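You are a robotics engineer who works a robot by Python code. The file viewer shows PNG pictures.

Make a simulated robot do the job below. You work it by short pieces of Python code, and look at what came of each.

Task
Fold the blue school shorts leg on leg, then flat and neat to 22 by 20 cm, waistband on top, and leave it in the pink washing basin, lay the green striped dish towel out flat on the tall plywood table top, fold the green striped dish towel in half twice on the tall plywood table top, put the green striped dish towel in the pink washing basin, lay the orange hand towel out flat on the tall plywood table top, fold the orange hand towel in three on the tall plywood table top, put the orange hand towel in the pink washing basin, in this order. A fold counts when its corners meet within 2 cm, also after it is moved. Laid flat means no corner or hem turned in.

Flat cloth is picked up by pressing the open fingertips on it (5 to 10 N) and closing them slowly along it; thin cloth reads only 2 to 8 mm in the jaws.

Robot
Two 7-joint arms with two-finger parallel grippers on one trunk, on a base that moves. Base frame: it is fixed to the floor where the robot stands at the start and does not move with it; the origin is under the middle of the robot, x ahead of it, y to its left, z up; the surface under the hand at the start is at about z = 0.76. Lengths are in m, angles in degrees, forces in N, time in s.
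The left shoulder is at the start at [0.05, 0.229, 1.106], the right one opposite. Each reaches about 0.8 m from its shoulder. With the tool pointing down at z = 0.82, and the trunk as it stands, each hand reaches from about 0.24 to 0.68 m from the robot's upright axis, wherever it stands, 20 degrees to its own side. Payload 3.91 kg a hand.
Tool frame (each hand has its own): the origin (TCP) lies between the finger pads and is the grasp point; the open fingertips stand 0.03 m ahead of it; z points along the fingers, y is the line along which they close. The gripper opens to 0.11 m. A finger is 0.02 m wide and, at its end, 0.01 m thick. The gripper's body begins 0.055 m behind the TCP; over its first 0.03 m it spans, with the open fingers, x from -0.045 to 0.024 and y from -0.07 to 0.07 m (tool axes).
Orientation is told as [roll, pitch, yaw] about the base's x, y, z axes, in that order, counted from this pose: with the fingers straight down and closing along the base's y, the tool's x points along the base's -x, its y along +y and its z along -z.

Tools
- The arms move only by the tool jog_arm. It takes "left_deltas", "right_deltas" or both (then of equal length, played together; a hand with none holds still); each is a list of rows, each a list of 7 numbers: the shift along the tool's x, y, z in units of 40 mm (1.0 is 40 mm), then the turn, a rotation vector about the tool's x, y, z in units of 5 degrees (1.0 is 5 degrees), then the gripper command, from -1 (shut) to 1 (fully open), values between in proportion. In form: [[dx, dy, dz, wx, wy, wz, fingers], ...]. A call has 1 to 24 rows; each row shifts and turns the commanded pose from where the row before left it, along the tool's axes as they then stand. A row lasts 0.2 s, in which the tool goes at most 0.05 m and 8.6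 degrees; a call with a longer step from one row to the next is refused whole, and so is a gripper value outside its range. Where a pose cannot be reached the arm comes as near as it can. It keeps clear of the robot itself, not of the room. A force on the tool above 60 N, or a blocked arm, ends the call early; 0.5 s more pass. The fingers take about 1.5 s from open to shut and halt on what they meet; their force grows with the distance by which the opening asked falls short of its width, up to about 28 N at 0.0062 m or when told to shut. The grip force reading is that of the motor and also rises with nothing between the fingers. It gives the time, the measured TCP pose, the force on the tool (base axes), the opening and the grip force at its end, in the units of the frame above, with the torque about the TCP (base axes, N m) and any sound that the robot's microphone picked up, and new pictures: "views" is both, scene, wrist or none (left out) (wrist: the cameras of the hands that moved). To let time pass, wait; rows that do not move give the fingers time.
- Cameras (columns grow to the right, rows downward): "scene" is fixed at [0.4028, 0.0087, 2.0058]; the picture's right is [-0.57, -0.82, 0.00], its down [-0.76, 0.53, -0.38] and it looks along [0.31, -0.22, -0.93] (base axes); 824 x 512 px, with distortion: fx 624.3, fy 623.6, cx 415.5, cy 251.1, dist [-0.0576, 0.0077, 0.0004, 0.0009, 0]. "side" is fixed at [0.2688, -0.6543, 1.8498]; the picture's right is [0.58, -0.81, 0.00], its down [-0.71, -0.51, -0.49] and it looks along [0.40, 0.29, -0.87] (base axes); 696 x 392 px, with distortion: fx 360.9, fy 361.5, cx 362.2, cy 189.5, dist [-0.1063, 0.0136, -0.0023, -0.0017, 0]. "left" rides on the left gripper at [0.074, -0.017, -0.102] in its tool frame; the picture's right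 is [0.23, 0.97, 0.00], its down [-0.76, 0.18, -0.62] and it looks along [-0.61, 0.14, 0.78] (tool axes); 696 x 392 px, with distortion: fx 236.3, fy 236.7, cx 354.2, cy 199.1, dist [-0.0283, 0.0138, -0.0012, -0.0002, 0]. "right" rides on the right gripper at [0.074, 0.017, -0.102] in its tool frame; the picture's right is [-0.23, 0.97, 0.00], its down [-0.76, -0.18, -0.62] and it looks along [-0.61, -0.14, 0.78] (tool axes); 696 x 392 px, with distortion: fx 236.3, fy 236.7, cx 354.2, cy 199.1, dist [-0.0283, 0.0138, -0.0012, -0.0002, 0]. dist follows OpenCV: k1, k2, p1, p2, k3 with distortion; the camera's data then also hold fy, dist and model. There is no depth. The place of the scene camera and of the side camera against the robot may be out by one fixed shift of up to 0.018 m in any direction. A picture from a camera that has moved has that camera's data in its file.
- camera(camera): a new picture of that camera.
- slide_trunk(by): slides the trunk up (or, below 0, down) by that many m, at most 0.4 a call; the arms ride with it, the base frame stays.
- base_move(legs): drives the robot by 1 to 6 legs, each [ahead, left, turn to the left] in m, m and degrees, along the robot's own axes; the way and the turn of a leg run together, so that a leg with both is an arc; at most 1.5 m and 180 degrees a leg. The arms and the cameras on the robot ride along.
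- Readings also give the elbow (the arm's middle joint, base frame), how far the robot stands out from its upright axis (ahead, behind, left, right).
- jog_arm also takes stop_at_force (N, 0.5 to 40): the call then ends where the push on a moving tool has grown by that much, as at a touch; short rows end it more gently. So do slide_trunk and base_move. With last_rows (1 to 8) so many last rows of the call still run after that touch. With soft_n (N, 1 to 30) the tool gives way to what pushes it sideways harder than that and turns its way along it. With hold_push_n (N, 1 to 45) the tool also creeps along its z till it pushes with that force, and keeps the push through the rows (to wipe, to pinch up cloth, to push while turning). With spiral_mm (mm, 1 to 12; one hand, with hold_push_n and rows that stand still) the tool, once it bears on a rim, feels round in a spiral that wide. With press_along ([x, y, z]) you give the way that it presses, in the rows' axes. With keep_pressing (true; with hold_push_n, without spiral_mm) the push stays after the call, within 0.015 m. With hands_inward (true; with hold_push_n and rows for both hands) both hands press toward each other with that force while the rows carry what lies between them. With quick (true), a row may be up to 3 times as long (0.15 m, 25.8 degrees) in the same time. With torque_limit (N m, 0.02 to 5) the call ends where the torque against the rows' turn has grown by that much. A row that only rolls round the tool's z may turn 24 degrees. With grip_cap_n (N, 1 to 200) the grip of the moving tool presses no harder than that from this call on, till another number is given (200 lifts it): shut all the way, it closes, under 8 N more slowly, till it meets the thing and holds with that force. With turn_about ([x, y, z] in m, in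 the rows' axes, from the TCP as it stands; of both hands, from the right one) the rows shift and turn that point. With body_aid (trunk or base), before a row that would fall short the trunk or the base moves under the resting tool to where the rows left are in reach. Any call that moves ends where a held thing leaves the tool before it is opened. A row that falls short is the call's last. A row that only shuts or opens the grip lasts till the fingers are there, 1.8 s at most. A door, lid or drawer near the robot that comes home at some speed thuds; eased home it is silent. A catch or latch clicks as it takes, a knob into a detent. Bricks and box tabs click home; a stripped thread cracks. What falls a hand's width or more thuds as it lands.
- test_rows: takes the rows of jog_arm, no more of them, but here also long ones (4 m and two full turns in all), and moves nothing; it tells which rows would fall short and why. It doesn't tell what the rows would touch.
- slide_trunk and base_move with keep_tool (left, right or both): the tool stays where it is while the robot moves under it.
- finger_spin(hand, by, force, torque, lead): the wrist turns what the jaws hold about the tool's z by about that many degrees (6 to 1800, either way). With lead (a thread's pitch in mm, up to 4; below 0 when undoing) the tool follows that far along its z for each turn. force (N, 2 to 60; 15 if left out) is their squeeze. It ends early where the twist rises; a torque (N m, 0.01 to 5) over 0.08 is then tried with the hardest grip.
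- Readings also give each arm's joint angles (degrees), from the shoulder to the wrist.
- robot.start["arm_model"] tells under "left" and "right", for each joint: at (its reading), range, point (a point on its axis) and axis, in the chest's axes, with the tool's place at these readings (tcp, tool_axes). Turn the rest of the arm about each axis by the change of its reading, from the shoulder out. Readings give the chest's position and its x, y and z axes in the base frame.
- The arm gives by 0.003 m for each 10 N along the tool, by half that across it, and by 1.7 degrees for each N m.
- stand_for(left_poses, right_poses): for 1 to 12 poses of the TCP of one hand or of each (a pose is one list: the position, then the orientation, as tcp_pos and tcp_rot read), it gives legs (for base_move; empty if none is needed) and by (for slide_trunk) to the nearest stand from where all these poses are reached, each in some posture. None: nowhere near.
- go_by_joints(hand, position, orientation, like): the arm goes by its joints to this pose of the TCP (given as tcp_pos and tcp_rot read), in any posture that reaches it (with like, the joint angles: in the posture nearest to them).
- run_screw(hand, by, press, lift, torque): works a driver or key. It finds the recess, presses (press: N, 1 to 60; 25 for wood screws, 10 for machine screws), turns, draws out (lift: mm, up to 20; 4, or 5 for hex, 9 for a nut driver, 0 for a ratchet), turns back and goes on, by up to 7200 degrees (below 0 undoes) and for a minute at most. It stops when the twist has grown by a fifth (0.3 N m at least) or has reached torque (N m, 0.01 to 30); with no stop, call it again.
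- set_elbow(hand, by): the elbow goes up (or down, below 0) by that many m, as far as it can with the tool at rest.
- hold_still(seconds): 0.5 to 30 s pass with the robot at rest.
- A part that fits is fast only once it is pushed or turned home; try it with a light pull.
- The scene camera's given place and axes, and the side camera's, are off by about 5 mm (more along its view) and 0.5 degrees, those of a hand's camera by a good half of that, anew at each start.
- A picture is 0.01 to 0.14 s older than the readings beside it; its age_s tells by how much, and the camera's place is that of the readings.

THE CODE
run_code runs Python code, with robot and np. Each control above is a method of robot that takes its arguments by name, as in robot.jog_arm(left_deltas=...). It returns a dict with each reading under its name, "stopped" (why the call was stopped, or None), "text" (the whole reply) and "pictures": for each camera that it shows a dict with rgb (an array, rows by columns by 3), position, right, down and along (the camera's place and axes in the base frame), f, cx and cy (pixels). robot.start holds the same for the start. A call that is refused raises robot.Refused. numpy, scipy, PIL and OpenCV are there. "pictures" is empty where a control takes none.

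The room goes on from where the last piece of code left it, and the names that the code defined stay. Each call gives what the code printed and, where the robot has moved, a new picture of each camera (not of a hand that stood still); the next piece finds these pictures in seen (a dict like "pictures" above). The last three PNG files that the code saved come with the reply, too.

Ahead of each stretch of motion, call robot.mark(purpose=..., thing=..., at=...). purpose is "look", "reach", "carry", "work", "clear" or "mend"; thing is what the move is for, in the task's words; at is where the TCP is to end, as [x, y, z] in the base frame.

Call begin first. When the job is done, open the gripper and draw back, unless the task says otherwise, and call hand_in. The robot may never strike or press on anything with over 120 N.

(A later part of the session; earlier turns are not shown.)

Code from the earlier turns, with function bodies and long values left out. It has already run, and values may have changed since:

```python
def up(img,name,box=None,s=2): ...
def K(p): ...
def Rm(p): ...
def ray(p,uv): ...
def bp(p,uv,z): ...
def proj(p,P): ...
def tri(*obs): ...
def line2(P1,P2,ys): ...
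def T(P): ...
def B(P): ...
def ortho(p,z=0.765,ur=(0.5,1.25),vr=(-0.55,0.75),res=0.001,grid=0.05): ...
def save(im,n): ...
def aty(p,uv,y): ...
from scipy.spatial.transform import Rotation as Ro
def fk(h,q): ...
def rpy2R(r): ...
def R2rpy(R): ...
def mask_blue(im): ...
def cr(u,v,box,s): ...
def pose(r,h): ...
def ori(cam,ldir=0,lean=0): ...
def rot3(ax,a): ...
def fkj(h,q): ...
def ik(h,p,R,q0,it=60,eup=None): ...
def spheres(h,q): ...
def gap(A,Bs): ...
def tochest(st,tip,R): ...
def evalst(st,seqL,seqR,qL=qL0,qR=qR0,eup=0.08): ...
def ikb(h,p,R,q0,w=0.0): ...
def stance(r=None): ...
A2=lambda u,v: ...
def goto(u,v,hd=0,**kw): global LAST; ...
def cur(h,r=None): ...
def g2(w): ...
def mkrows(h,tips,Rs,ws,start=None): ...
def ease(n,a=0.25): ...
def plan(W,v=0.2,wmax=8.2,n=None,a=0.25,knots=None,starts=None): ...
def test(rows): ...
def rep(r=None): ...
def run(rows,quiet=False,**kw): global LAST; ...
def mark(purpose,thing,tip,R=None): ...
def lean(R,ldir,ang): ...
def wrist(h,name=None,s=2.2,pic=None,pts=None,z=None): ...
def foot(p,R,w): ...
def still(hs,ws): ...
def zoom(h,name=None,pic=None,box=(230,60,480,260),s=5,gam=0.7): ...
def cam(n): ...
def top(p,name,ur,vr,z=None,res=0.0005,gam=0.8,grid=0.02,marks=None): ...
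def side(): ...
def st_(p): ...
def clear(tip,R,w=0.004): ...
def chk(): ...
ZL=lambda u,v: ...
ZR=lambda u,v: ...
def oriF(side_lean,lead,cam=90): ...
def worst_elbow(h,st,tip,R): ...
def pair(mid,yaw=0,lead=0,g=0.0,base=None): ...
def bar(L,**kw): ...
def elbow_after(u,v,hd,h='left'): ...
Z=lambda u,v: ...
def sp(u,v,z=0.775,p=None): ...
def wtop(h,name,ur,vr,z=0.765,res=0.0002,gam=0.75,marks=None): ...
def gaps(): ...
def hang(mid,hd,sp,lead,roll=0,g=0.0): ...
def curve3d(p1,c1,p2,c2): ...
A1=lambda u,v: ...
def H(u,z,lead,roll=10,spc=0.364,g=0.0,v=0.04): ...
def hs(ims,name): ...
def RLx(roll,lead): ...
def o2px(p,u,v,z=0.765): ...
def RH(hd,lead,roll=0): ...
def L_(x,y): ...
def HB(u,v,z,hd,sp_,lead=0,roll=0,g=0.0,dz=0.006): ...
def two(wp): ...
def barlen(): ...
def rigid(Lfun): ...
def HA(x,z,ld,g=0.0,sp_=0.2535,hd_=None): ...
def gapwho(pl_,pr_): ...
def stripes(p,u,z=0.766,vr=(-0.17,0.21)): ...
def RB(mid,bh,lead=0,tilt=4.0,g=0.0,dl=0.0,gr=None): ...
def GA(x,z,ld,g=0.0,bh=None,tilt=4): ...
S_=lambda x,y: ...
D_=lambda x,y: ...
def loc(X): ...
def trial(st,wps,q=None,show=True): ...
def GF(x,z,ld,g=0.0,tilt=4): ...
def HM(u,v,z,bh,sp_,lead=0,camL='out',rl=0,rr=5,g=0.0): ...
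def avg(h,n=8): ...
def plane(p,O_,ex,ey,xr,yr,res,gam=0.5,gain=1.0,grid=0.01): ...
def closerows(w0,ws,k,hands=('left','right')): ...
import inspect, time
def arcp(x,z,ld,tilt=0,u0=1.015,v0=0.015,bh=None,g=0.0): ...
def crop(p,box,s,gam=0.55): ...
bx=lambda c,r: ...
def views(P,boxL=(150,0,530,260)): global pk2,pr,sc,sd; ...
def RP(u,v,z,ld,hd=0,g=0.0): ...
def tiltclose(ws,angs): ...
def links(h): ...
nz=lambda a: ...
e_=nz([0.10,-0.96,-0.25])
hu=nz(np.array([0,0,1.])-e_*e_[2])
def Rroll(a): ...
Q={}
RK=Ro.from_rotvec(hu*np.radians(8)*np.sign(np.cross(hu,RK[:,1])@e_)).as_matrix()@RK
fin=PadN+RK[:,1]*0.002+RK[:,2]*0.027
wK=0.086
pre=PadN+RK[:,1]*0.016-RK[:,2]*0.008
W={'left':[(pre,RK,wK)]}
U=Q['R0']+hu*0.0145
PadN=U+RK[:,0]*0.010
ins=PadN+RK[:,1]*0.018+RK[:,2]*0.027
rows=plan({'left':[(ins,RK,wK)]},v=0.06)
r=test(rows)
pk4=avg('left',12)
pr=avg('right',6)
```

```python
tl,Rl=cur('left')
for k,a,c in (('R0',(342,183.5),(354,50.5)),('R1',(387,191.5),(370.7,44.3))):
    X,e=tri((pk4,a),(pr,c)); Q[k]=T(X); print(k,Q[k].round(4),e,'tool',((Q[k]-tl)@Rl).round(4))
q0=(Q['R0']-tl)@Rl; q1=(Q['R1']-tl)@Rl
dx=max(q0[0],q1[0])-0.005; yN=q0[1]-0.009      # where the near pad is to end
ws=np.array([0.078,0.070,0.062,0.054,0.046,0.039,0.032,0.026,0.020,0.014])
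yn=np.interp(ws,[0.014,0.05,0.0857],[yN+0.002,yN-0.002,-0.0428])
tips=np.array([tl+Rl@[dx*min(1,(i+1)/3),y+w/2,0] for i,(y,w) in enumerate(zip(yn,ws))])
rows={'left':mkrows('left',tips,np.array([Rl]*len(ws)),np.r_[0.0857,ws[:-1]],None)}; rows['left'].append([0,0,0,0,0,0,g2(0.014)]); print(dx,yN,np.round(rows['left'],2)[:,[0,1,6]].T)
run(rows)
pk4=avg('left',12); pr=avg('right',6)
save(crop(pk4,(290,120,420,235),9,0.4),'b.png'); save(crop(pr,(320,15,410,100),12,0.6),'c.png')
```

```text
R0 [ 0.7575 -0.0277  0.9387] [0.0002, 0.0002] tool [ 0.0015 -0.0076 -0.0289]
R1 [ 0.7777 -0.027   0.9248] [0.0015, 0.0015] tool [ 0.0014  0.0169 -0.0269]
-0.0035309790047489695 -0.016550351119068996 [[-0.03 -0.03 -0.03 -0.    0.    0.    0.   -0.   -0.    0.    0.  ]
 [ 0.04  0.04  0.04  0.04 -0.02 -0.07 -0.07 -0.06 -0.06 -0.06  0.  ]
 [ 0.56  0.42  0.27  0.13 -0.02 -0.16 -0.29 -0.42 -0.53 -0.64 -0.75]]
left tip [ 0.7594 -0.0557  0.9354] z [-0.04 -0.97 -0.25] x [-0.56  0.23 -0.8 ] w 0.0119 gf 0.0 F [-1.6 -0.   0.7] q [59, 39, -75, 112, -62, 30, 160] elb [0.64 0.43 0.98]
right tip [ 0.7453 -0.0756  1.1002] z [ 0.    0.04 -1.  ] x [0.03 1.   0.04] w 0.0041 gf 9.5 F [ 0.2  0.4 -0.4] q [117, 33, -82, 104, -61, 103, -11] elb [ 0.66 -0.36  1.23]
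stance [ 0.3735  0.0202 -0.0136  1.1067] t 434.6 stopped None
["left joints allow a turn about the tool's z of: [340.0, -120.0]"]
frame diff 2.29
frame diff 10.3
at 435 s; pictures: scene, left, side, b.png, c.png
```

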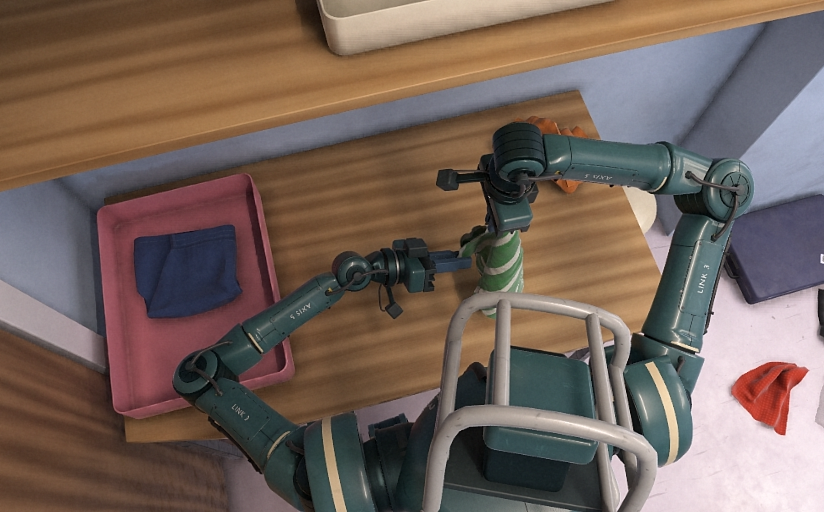

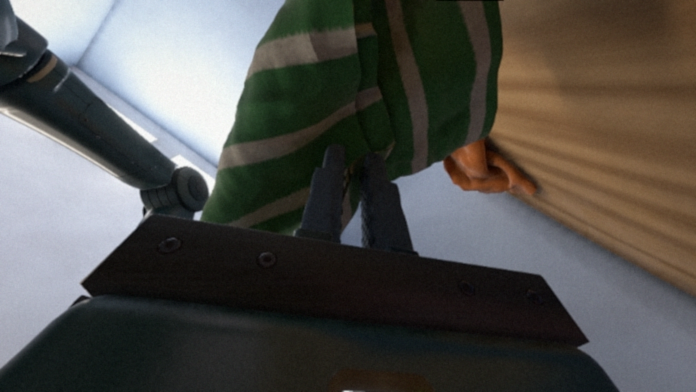

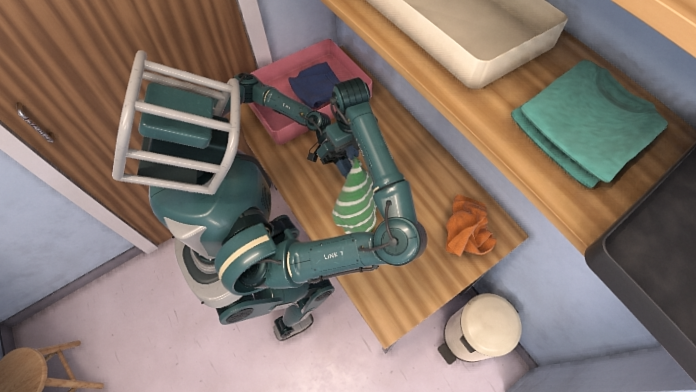

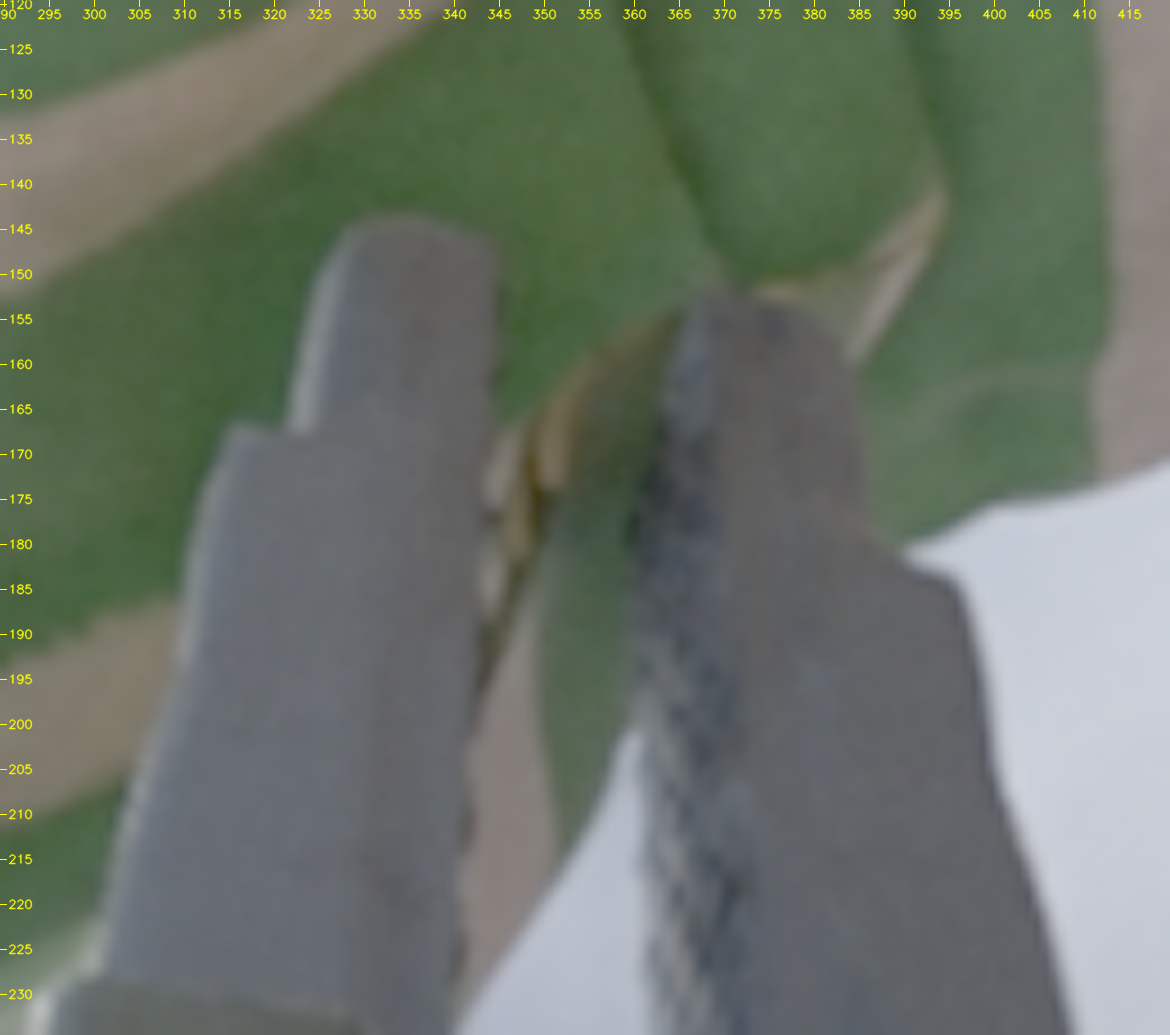

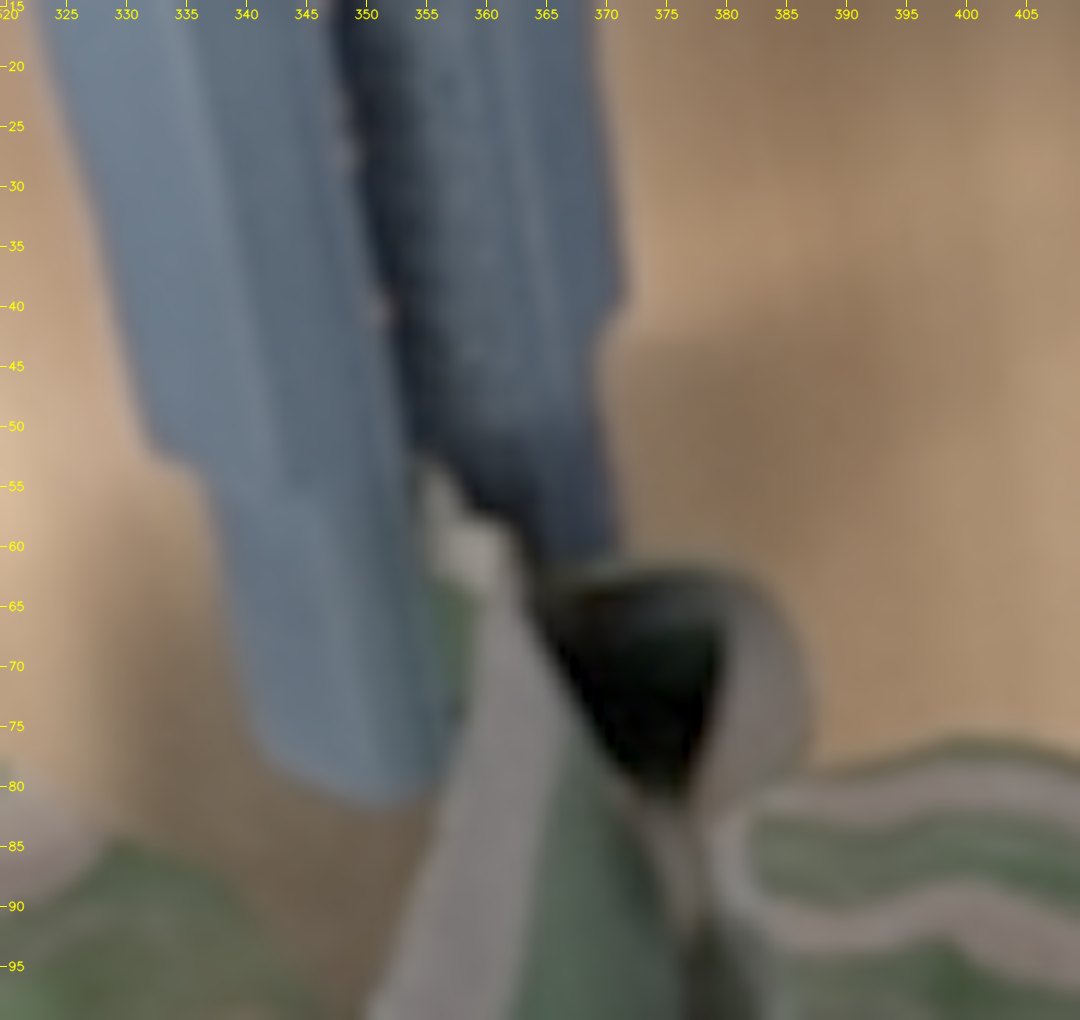

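```python
rows={'left':[[0,-0.002/0.04,0.002/0.04,0,0,0,g2(0.006)],[0,-0.001/0.04,0,0,0,0,-1],[0,0,0,0,0,0,-1],[0,0,0,0,0,0,-1]]}
run(rows)
pk4=avg('left',20); pr=avg('right',6)
save(crop(pk4,(310,120,410,220),11,0.36),'b.png'); save(crop(pr,(320,25,410,110),12,0.6),'c.png')
```

```text
left tip [ 0.7569 -0.0585  0.9363] z [-0.04 -0.97 -0.25] x [-0.56  0.23 -0.8 ] w 0.0027 gf 27.7 F [-1.2 -0.3  0.8] q [59, 39, -75, 112, -63, 29, 161] elb [0.64 0.43 0.98]
right tip [ 0.7453 -0.0756  1.1002] z [ 0.    0.04 -1.  ] x [0.03 1.   0.04] w 0.0041 gf 9.5 F [ 0.1  0.3 -0.6] q [117, 33, -82, 104, -61, 103, -11] elb [ 0.66 -0.36  1.23]
stance [ 0.3735  0.0202 -0.0136  1.1067] t 435.7 stopped None
["left joints allow a turn about the tool's z of: [340.0, -120.0]"]
frame diff 5.37
frame diff 1.56
at 436 s; pictures: scene, left, side, b.png, c.png
```

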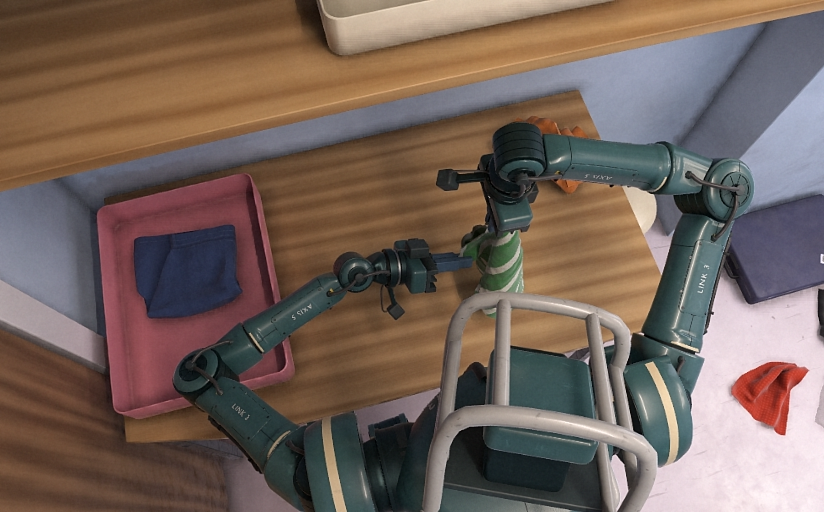

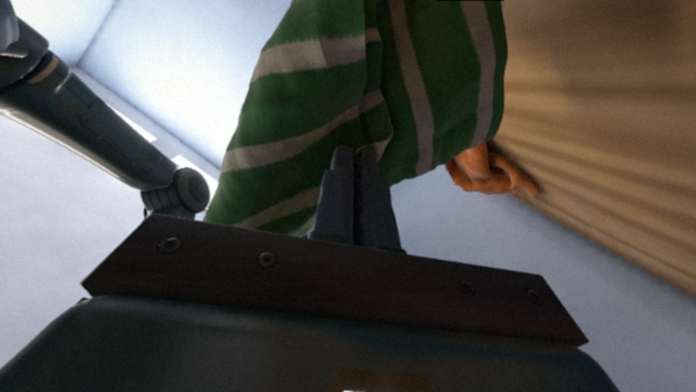

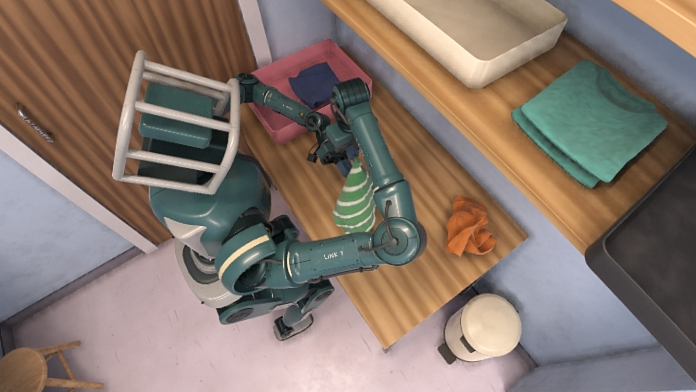

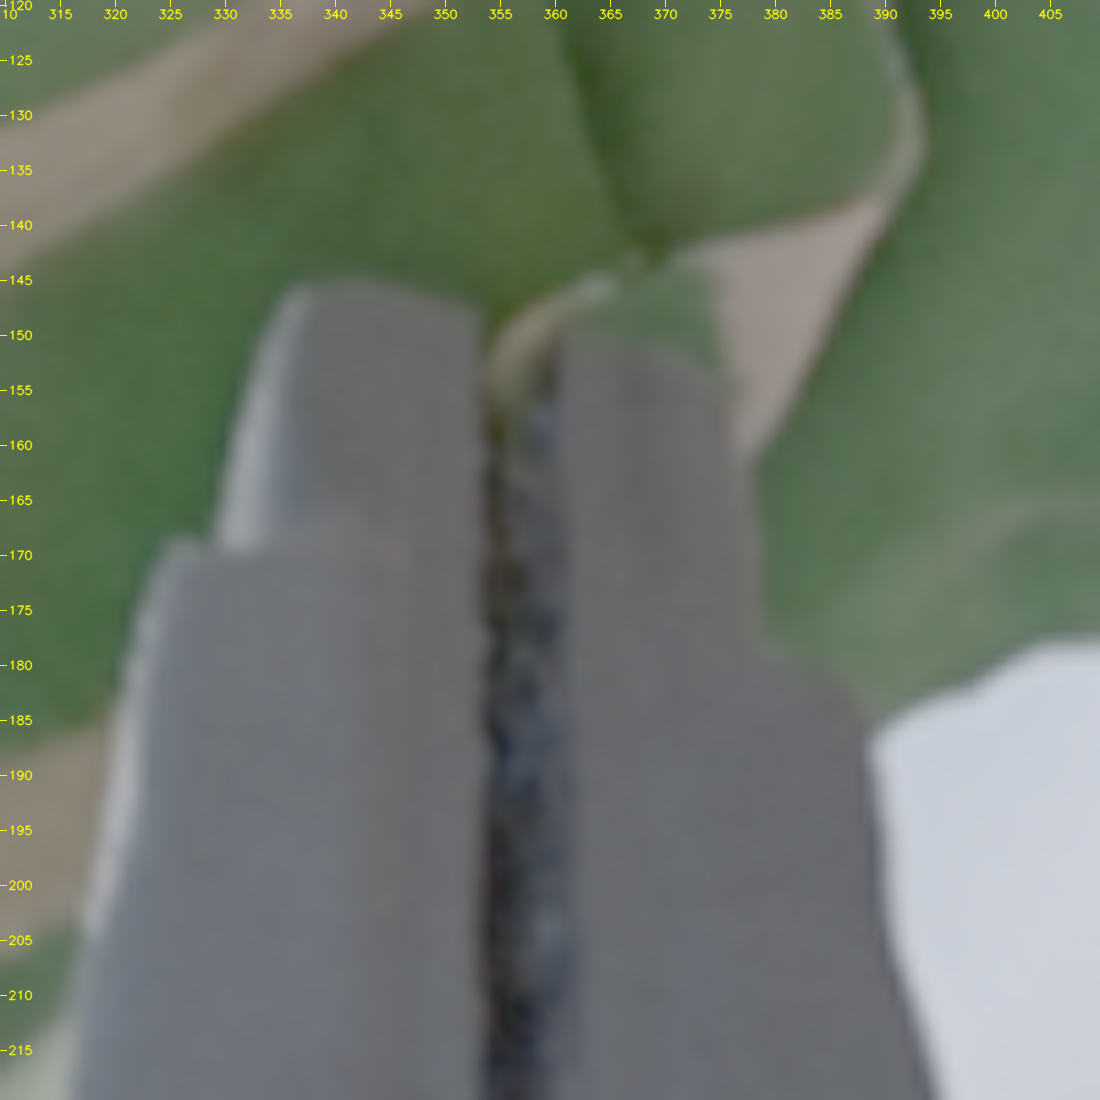

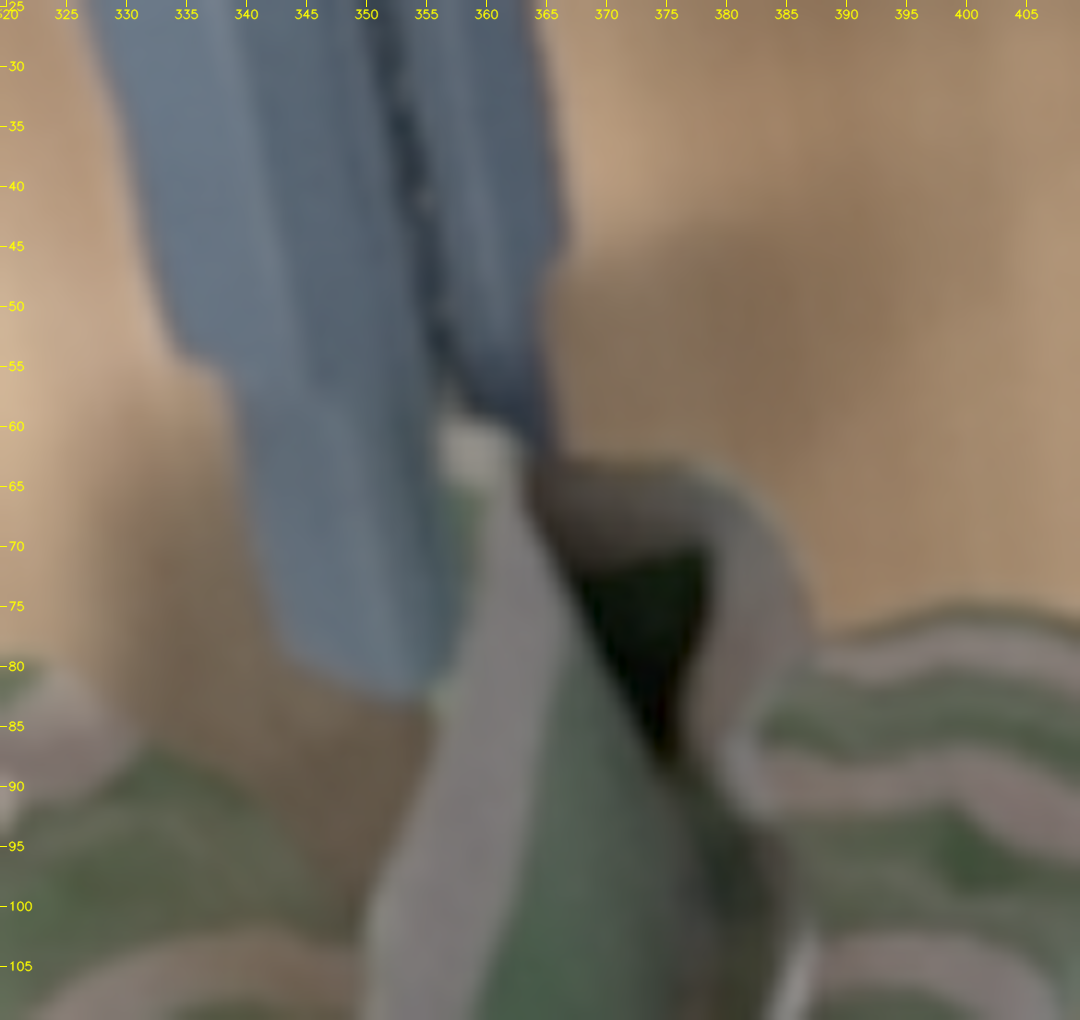

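```python
def RRr(lead,ln=50): return lean(lean(ori(90),-90,ln),180,lead)
def RLl(lead,ln=0): return lean(lean(ori(90),90,ln),180,lead)
WR=[([0.75,-0.085,1.095],RRr(6,18),0),([0.755,-0.09,1.09],RRr(12,35),0),([0.76,-0.09,1.09],RRr(16,48),0)]
WL=[]
for (p,_,_),a,ld,ln in zip(WR,(34,60,84),(5,11,16),(52,28,6)):
    a=np.radians(a); WL.append((np.array(p)+0.158*np.array([0.02,np.sin(a),-np.cos(a)]),RLl(ld,ln),0))
rows=plan({'left':WL,'right':WR},v=0.11); r=test(rows); gaps(); barlen(); ok=min(links('left'),links('right'))
if 'every row' in r['text'] and ok>0.02:
    mark('mend','green striped dish towel',WL[-1][0],WL[-1][1]); run(rows)
    time.sleep(1.0)
    sc=avg('scene',3); sd=side(); pk4=avg('left',12); pr=avg('right',6)
    c=proj(sc,B([0.76,-0.01,0.96]))[0].astype(int); c2=proj(sd,B([0.76,-0.01,0.93]))[0].astype(int)
    hs([crop(sc,(c[0]-90,c[1]-75,c[0]+80,c[1]+55),5,0.7),crop(sd,(c2[0]-45,c2[1]-55,c2[0]+45,c2[1]+55),6,0.7)],'a.png')
    save(crop(pk4,(240,10,440,210),5.5,0.5),'b.png'); save(crop(pr,(250,30,450,210),6,0.6),'c.png')
```

```text
14 rows: every row is in reach
gap min 0.111 ik err 0.0 end q [ 137.   28. -106.  114.  -64.   73.  169.] [ 95.  67. -70. 123. -60.  61. -39.]
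bar 0.1575 0.1652
left links to basin 0.087 table 0.174 shelf 0.100 vmax 0.46
right links to basin 0.576 table 0.313 shelf 0.049 vmax -0.09
left tip [0.7631 0.0675 1.0732] z [ 0.27 -0.1  -0.96] x [ 0.03  0.99 -0.1 ] w 0.0027 gf 28.5 F [-0.4  1.7  0.2] q [128, 30, -96, 114, -70, 81, 172] elb [0.64 0.39 1.28]
right tip [ 0.7594 -0.0901  1.0894] z [ 0.19  0.74 -0.65] x [-0.2   0.68  0.71] w 0.0041 gf 9.9 F [ 0.9 -0.7  2.6] q [95, 67, -69, 124, -60, 62, -38] elb [ 0.56 -0.49  1.13]
stance [ 0.3737  0.0202 -0.0136  1.1054] t 439.1 stopped None
["left joints allow a turn about the tool's z of: [350.0, 0.0]", "right joints allow a turn about the tool's z of: [220.0, -140.0]"]
frame diff 1.74
frame diff 4.61
frame diff 4.86
at 441 s; pictures: scene, right, left, side, a.png, b.png, c.png
```

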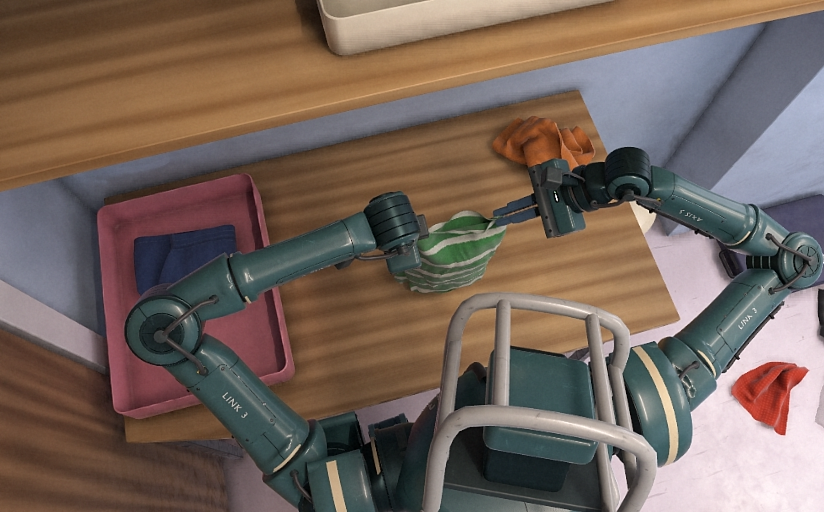

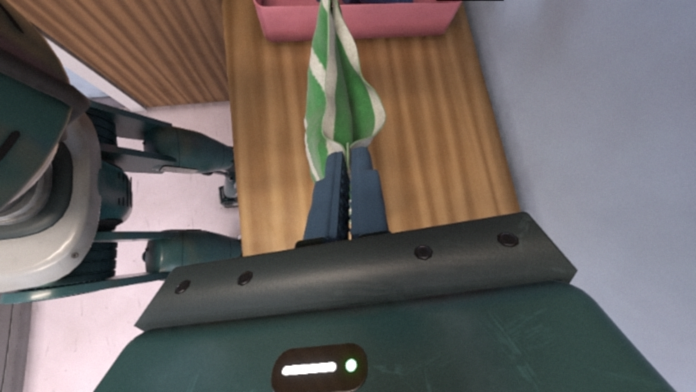

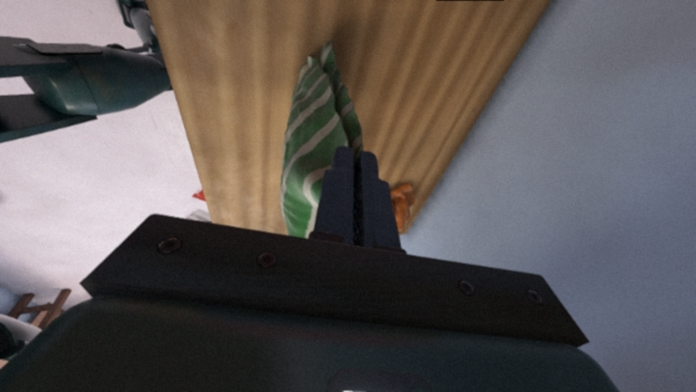

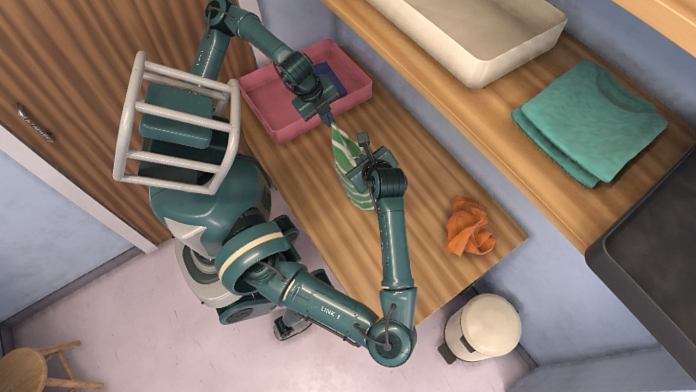

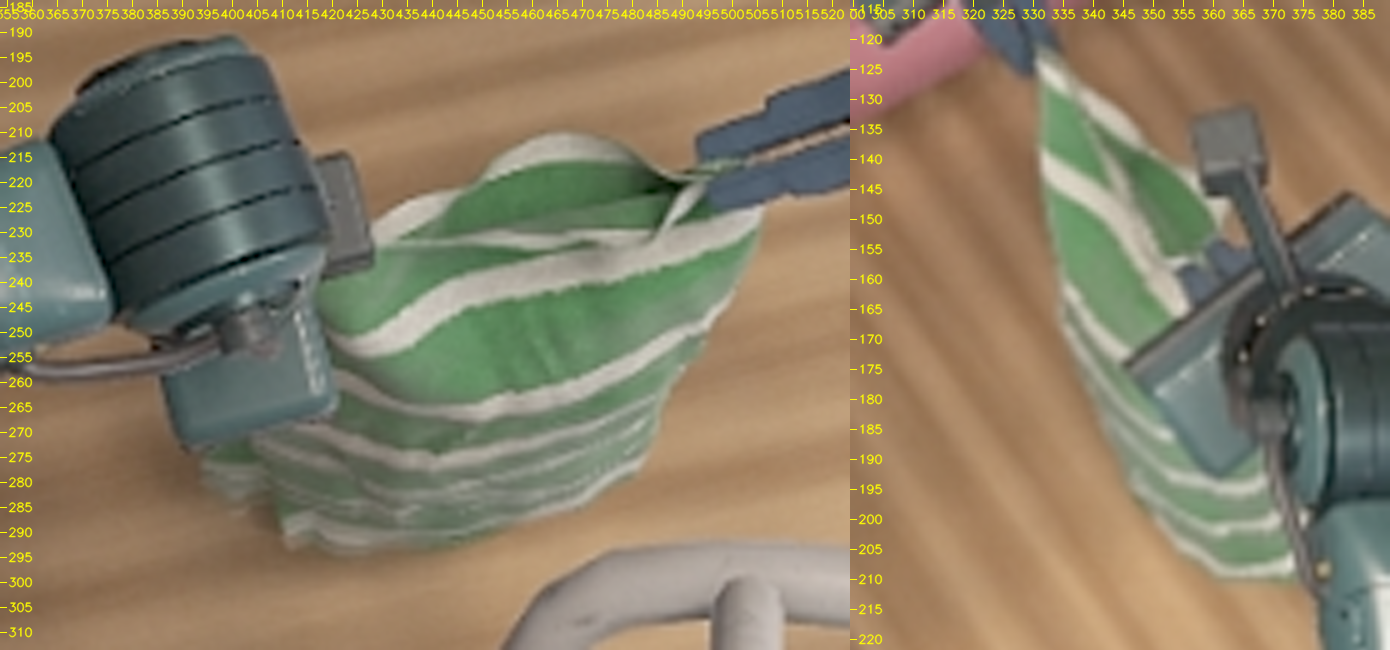

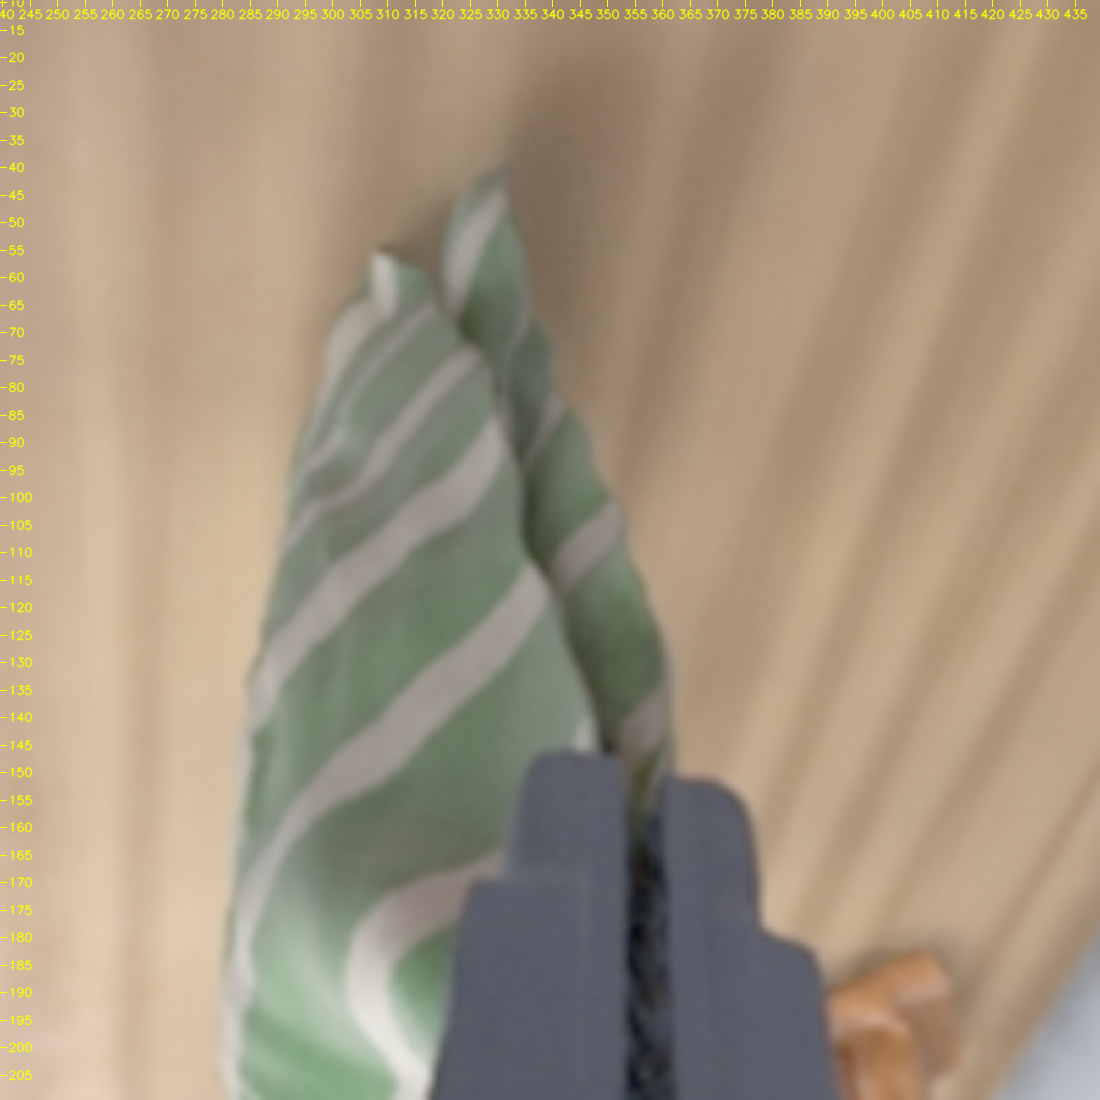

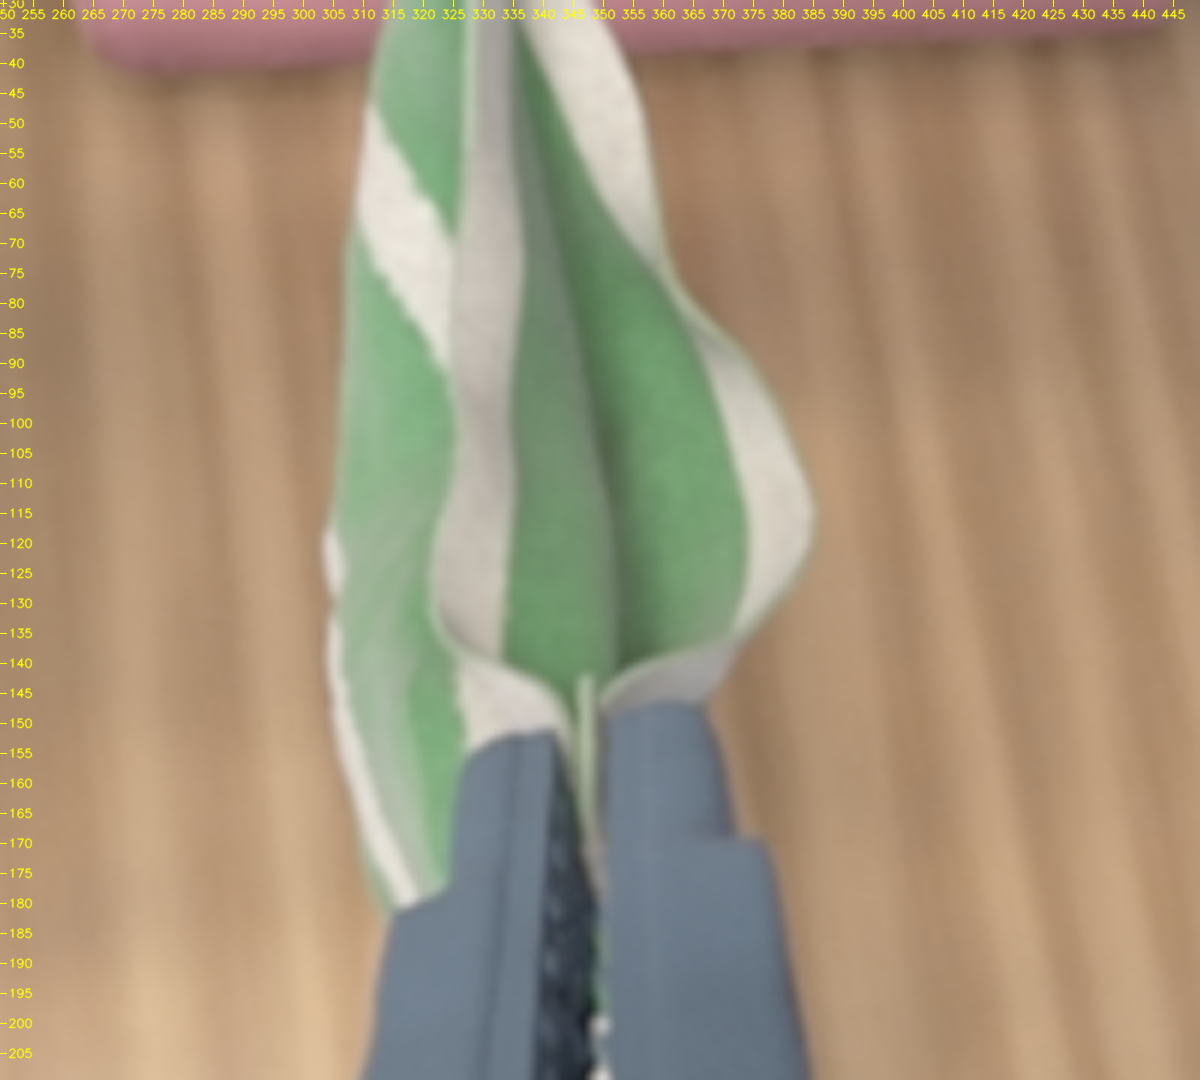

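```python
RF=ori(0,180,82)
WL=[([0.775,0.066,1.10],RLl(26,2),0),([0.84,0.05,1.13],Ro.from_rotvec([np.radians(35),0,0]).as_matrix()@RLl(58,0),0),([0.90,0.035,1.14],RF,0)]
WR=[([0.762,-0.085,1.07],RRr(20,50),0.03),([0.76,-0.10,1.0],lean(lean(ori(60),-90,35),180,45),0.05),([0.775,0.0,0.965],ori(0,180,78),0.06)]
rows=plan({'left':WL,'right':WR},v=0.12); r=test(rows); gaps(); ok=min(links('left'),links('right')); barlen()
print(np.round(plan.tr['right'][2],3))
```

```text
19 rows: right hand would fall short: row 9, 10, 11, 12, 13, 14, 15, 16, 17, 18, 19 (row 9: joint 4 at its end (1 is at the shoulder); short by 0.009 m and 5.0 degrees; another posture of the arm reaches the last pose; with body_aid the robot looks for a place from which the rows are in reach)
gap min 0.031 ik err 0.071 end q [ 166.  -16. -144.  120. -128.   50.  153.] [ 115.   -7. -126.  136. -144.  112.  150.]
left links to basin 0.304 table 0.325 shelf 0.103 vmax 0.37
right links to basin 0.324 table 0.205 shelf 0.124 vmax -0.00
bar 0.1539 0.2252
[0.006 0.016 0.03  0.033 0.037 0.04  0.043 0.047 0.05  0.051 0.052 0.054 0.055 0.056 0.057 0.058 0.059 0.06  0.06 ]
at 441 s; pictures: scene, side
```

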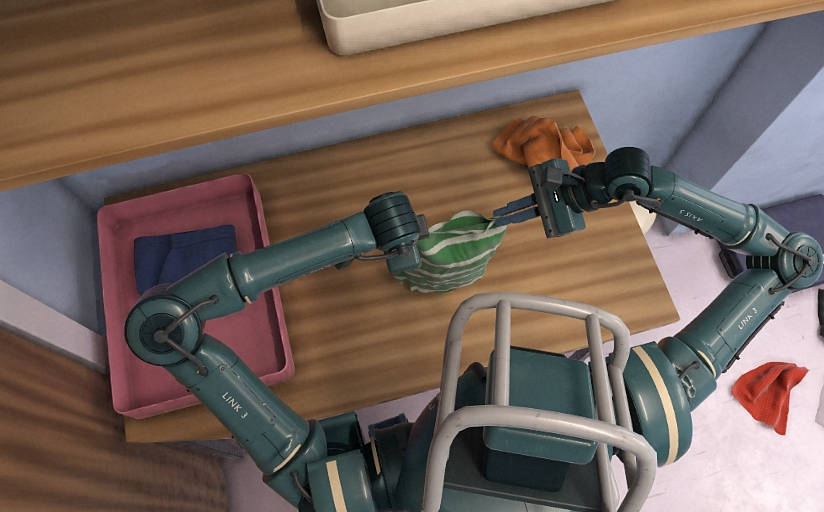

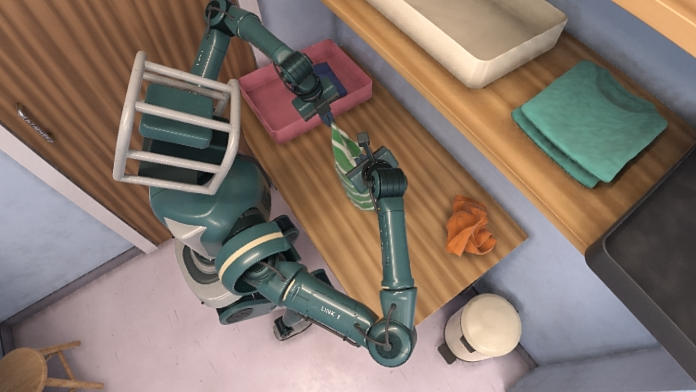

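```python
for U_,yaw in ((1.00,0),(1.00,15),(1.03,10)):
    RF=ori(yaw,180+yaw,82); f=np.array([np.cos(np.radians(yaw)),np.sin(np.radians(yaw)),0])
    WL=[([0.79,0.066,1.10],RLl(24,2),0),([0.91,0.055,1.13],Ro.from_rotvec([np.radians(32),0,0]).as_matrix()@RLl(56,0),0),([U_,0.04,1.14],RF,0)]
    WR=[([0.775,-0.092,1.075],RRr(20,50),0.035),([0.83,-0.11,1.01],lean(lean(ori(62),-90,33),180,42),0.05),(np.array([U_,0.04,0.965])-f*0.11,ori(yaw,180+yaw,78),0.06)]
    rows=plan({'left':WL,'right':WR},v=0.13); r=test(rows); gaps(); ok=min(links('left'),links('right'))
print(robot.start['arm_model']['left']['range'])
```

```text
19 rows: right hand would fall short: row 14, 15, 16, 17, 18, 19 (row 14: joint 5 at its end (1 is at the shoulder); short by 0.022 m and 7.0 degrees; another posture of the arm reaches the last pose; with body_aid the robot looks for a place from which the rows are in reach)
gap min 0.03 ik err 0.005 end q [ 144.   -3. -142.  101. -136.   54.  133.] [ 120.   -9. -133.  114. -146.   88.  143.]
left links to basin 0.304 table 0.325 shelf 0.093 vmax 0.37
right links to basin 0.275 table 0.157 shelf 0.114 vmax 0.04
17 rows: right hand would fall short: row 14, 15, 16, 17 (row 14: joint 5 at its end (1 is at the shoulder); short by 0.027 m and 8.0 degrees; another posture of the arm reaches the last pose; with body_aid the robot looks for a place from which the rows are in reach)
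gap min 0.02 ik err 0.024 end q [ 141.  -11. -140.   91. -118.   66.  126.] [ 128.   -4. -144.  123. -161.   75.  152.]
left links to basin 0.304 table 0.325 shelf 0.093 vmax 0.37
right links to basin 0.341 table 0.070 shelf 0.115 vmax -0.03
18 rows: right hand would fall short: row 14, 15, 16, 17, 18 (row 14: joint 5 at its end (1 is at the shoulder); short by 0.017 m and 5.0 degrees; another posture of the arm reaches the last pose; with body_aid the robot looks for a place from which the rows are in reach)
gap min 0.022 ik err 0.021 end q [ 139.   -9. -143.   88. -124.   59.  126.] [ 124.   -4. -143.  116. -160.   74.  149.]
left links to basin 0.304 table 0.325 shelf 0.094 vmax 0.37
right links to basin 0.325 table 0.205 shelf 0.113 vmax -0.02
[[-66.0, 170.0], [-23.0, 147.0], [-147.0, 147.0], [2.0, 144.0], [-164.0, 164.0], [-115.0, 115.0], [-172.0, 172.0]]
at 441 s; pictures: scene, side
```

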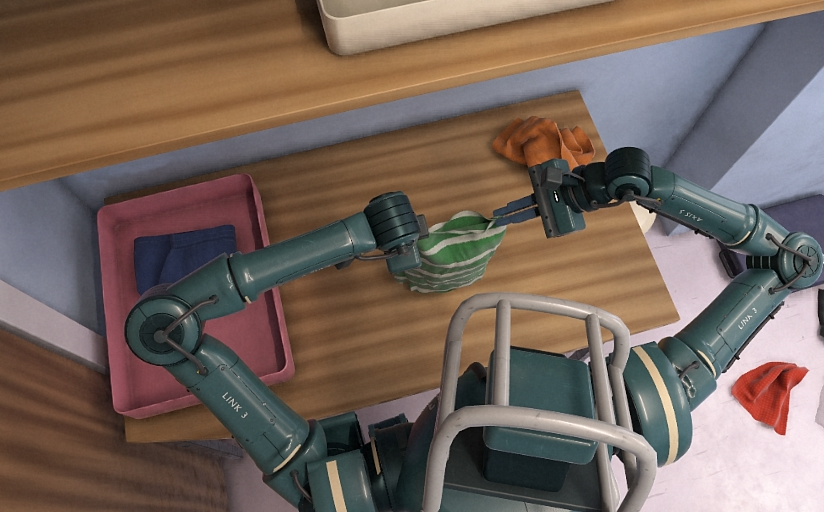

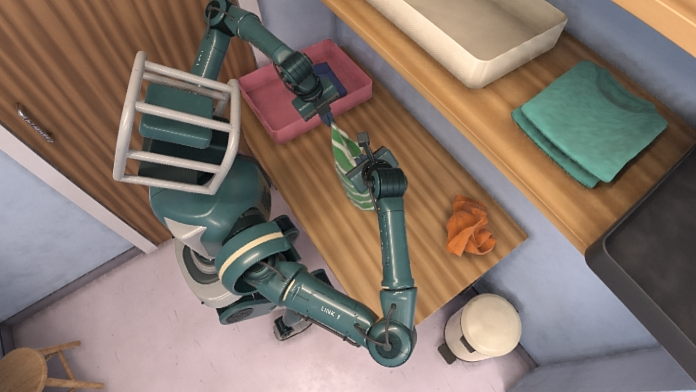

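```python
for U_,yaw,Z_,ln in ((1.00,0,1.17,64),(1.00,-10,1.17,64),(1.00,-10,1.15,60),(1.00,10,1.17,60)):
    RF=ori(yaw,180+yaw,82); f=np.array([np.cos(np.radians(yaw)),np.sin(np.radians(yaw)),0])
    WL=[([0.79,0.066,1.10],RLl(24,2),0),([0.91,0.05,Z_-0.02],Ro.from_rotvec([np.radians(32),0,0]).as_matrix()@RLl(56,0),0),([U_,0.02,Z_],RF,0)]
    WR=[([0.775,-0.092,1.075],RRr(20,50),0.035),([0.83,-0.11,1.02],lean(lean(ori(62),-90,33),180,36),0.05),(np.array([U_,0.02,Z_-0.155])-f*0.115,ori(yaw,180+yaw,ln),0.06)]
    rows=plan({'left':WL,'right':WR},v=0.13); r=test(rows); gaps(); ok=min(links('left'),links('right'))
```

```text
18 rows: right hand would fall short: row 17, 18 (row 17: the arm would meet the other arm; short by 0.009 m and 3.0 degrees; another posture of the arm reaches the last pose; with body_aid the robot looks for a place from which the rows are in reach)
gap min -0.015 ik err 0.0 end q [ 145.   -3. -139.   97. -130.   53.  126.] [  80.   16.  -80.  118. -161.  105.   85.]
left links to basin 0.304 table 0.325 shelf 0.087 vmax 0.37
right links to basin 0.351 table 0.244 shelf 0.122 vmax 0.02
20 rows: right hand would fall short: row 19 (row 19: the arm would meet the other arm; short by 0.012 m and 3.0 degrees; the last pose is in reach with the trunk moved by 0.05 m; with body_aid the robot looks for a place from which the rows are in reach)
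gap min -0.015 ik err 0.0 end q [ 145.    3. -140.  101. -144.   45.  130.] [  85.    6.  -85.  108. -157.  112.   94.]
left links to basin 0.304 table 0.325 shelf 0.085 vmax 0.37
right links to basin 0.313 table 0.253 shelf 0.121 vmax 0.07
20 rows: right hand would fall short: row 18, 19 (row 18: the arm would meet the other arm; short by 0.005 m and 1.0 degrees; the last pose is in reach with the trunk moved by 0.05 m; with body_aid the robot looks for a place from which the rows are in reach)
gap min -0.018 ik err 0.0 end q [ 144.    1. -142.  102. -147.   47.  135.] [  80.    6.  -82.  107. -159.  112.   91.]
left links to basin 0.304 table 0.325 shelf 0.093 vmax 0.37
right links to basin 0.309 table 0.243 shelf 0.121 vmax 0.07
17 rows: right hand would fall short: row 16 (row 16: the arm would meet the other arm; short by 0.014 m and 4.0 degrees; another posture of the arm reaches the last pose; with body_aid the robot looks for a place from which the rows are in reach)
gap min -0.018 ik err 0.0 end q [ 143.   -9. -137.   90. -120.   63.  121.] [  82.   26.  -78.  123. -152.   92.   78.]
left links to basin 0.304 table 0.325 shelf 0.088 vmax 0.37
right links to basin 0.400 table 0.256 shelf 0.122 vmax -0.03
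at 441 s; pictures: scene, side
```

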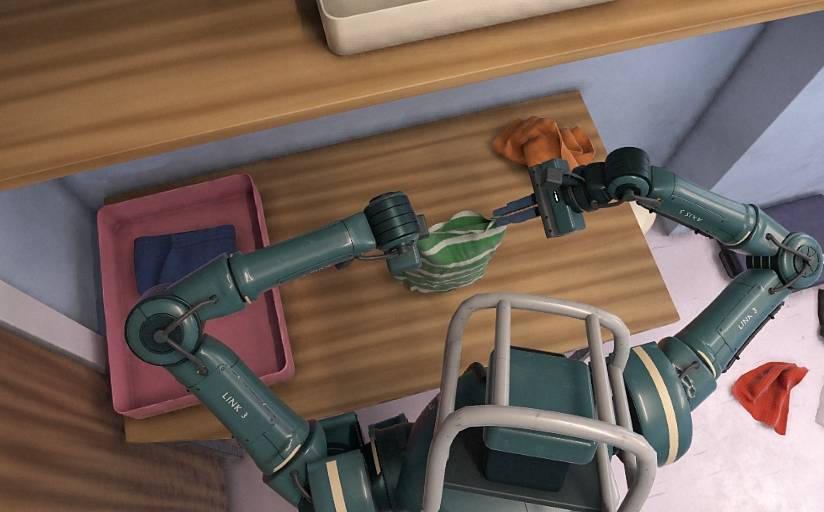

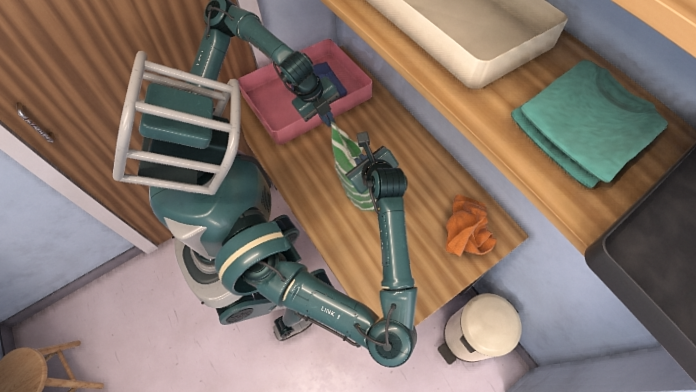

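```python
save(crop(sc,(385,255,435,305),20,0.7),'a.png'); save(crop(pk4,(295,30,350,85),18,0.45),'b.png')
for k,a,b in (('L0',(310,54.5),(411,292)),('L1',(331.5,40),(394.5,281))):
    X,e=tri((pk4,a),(sc,b)); print(k,T(X).round(4),e,proj(sd,X).round(1))
```

```text
L0 [0.7704 0.0498 0.7951] [0.0004, 0.0004] [[339.8 177.7]]
L1 [0.7943 0.0779 0.8172] [0.0002, 0.0002] [[341.  165.1]]
at 441 s; pictures: a.png, b.png
```

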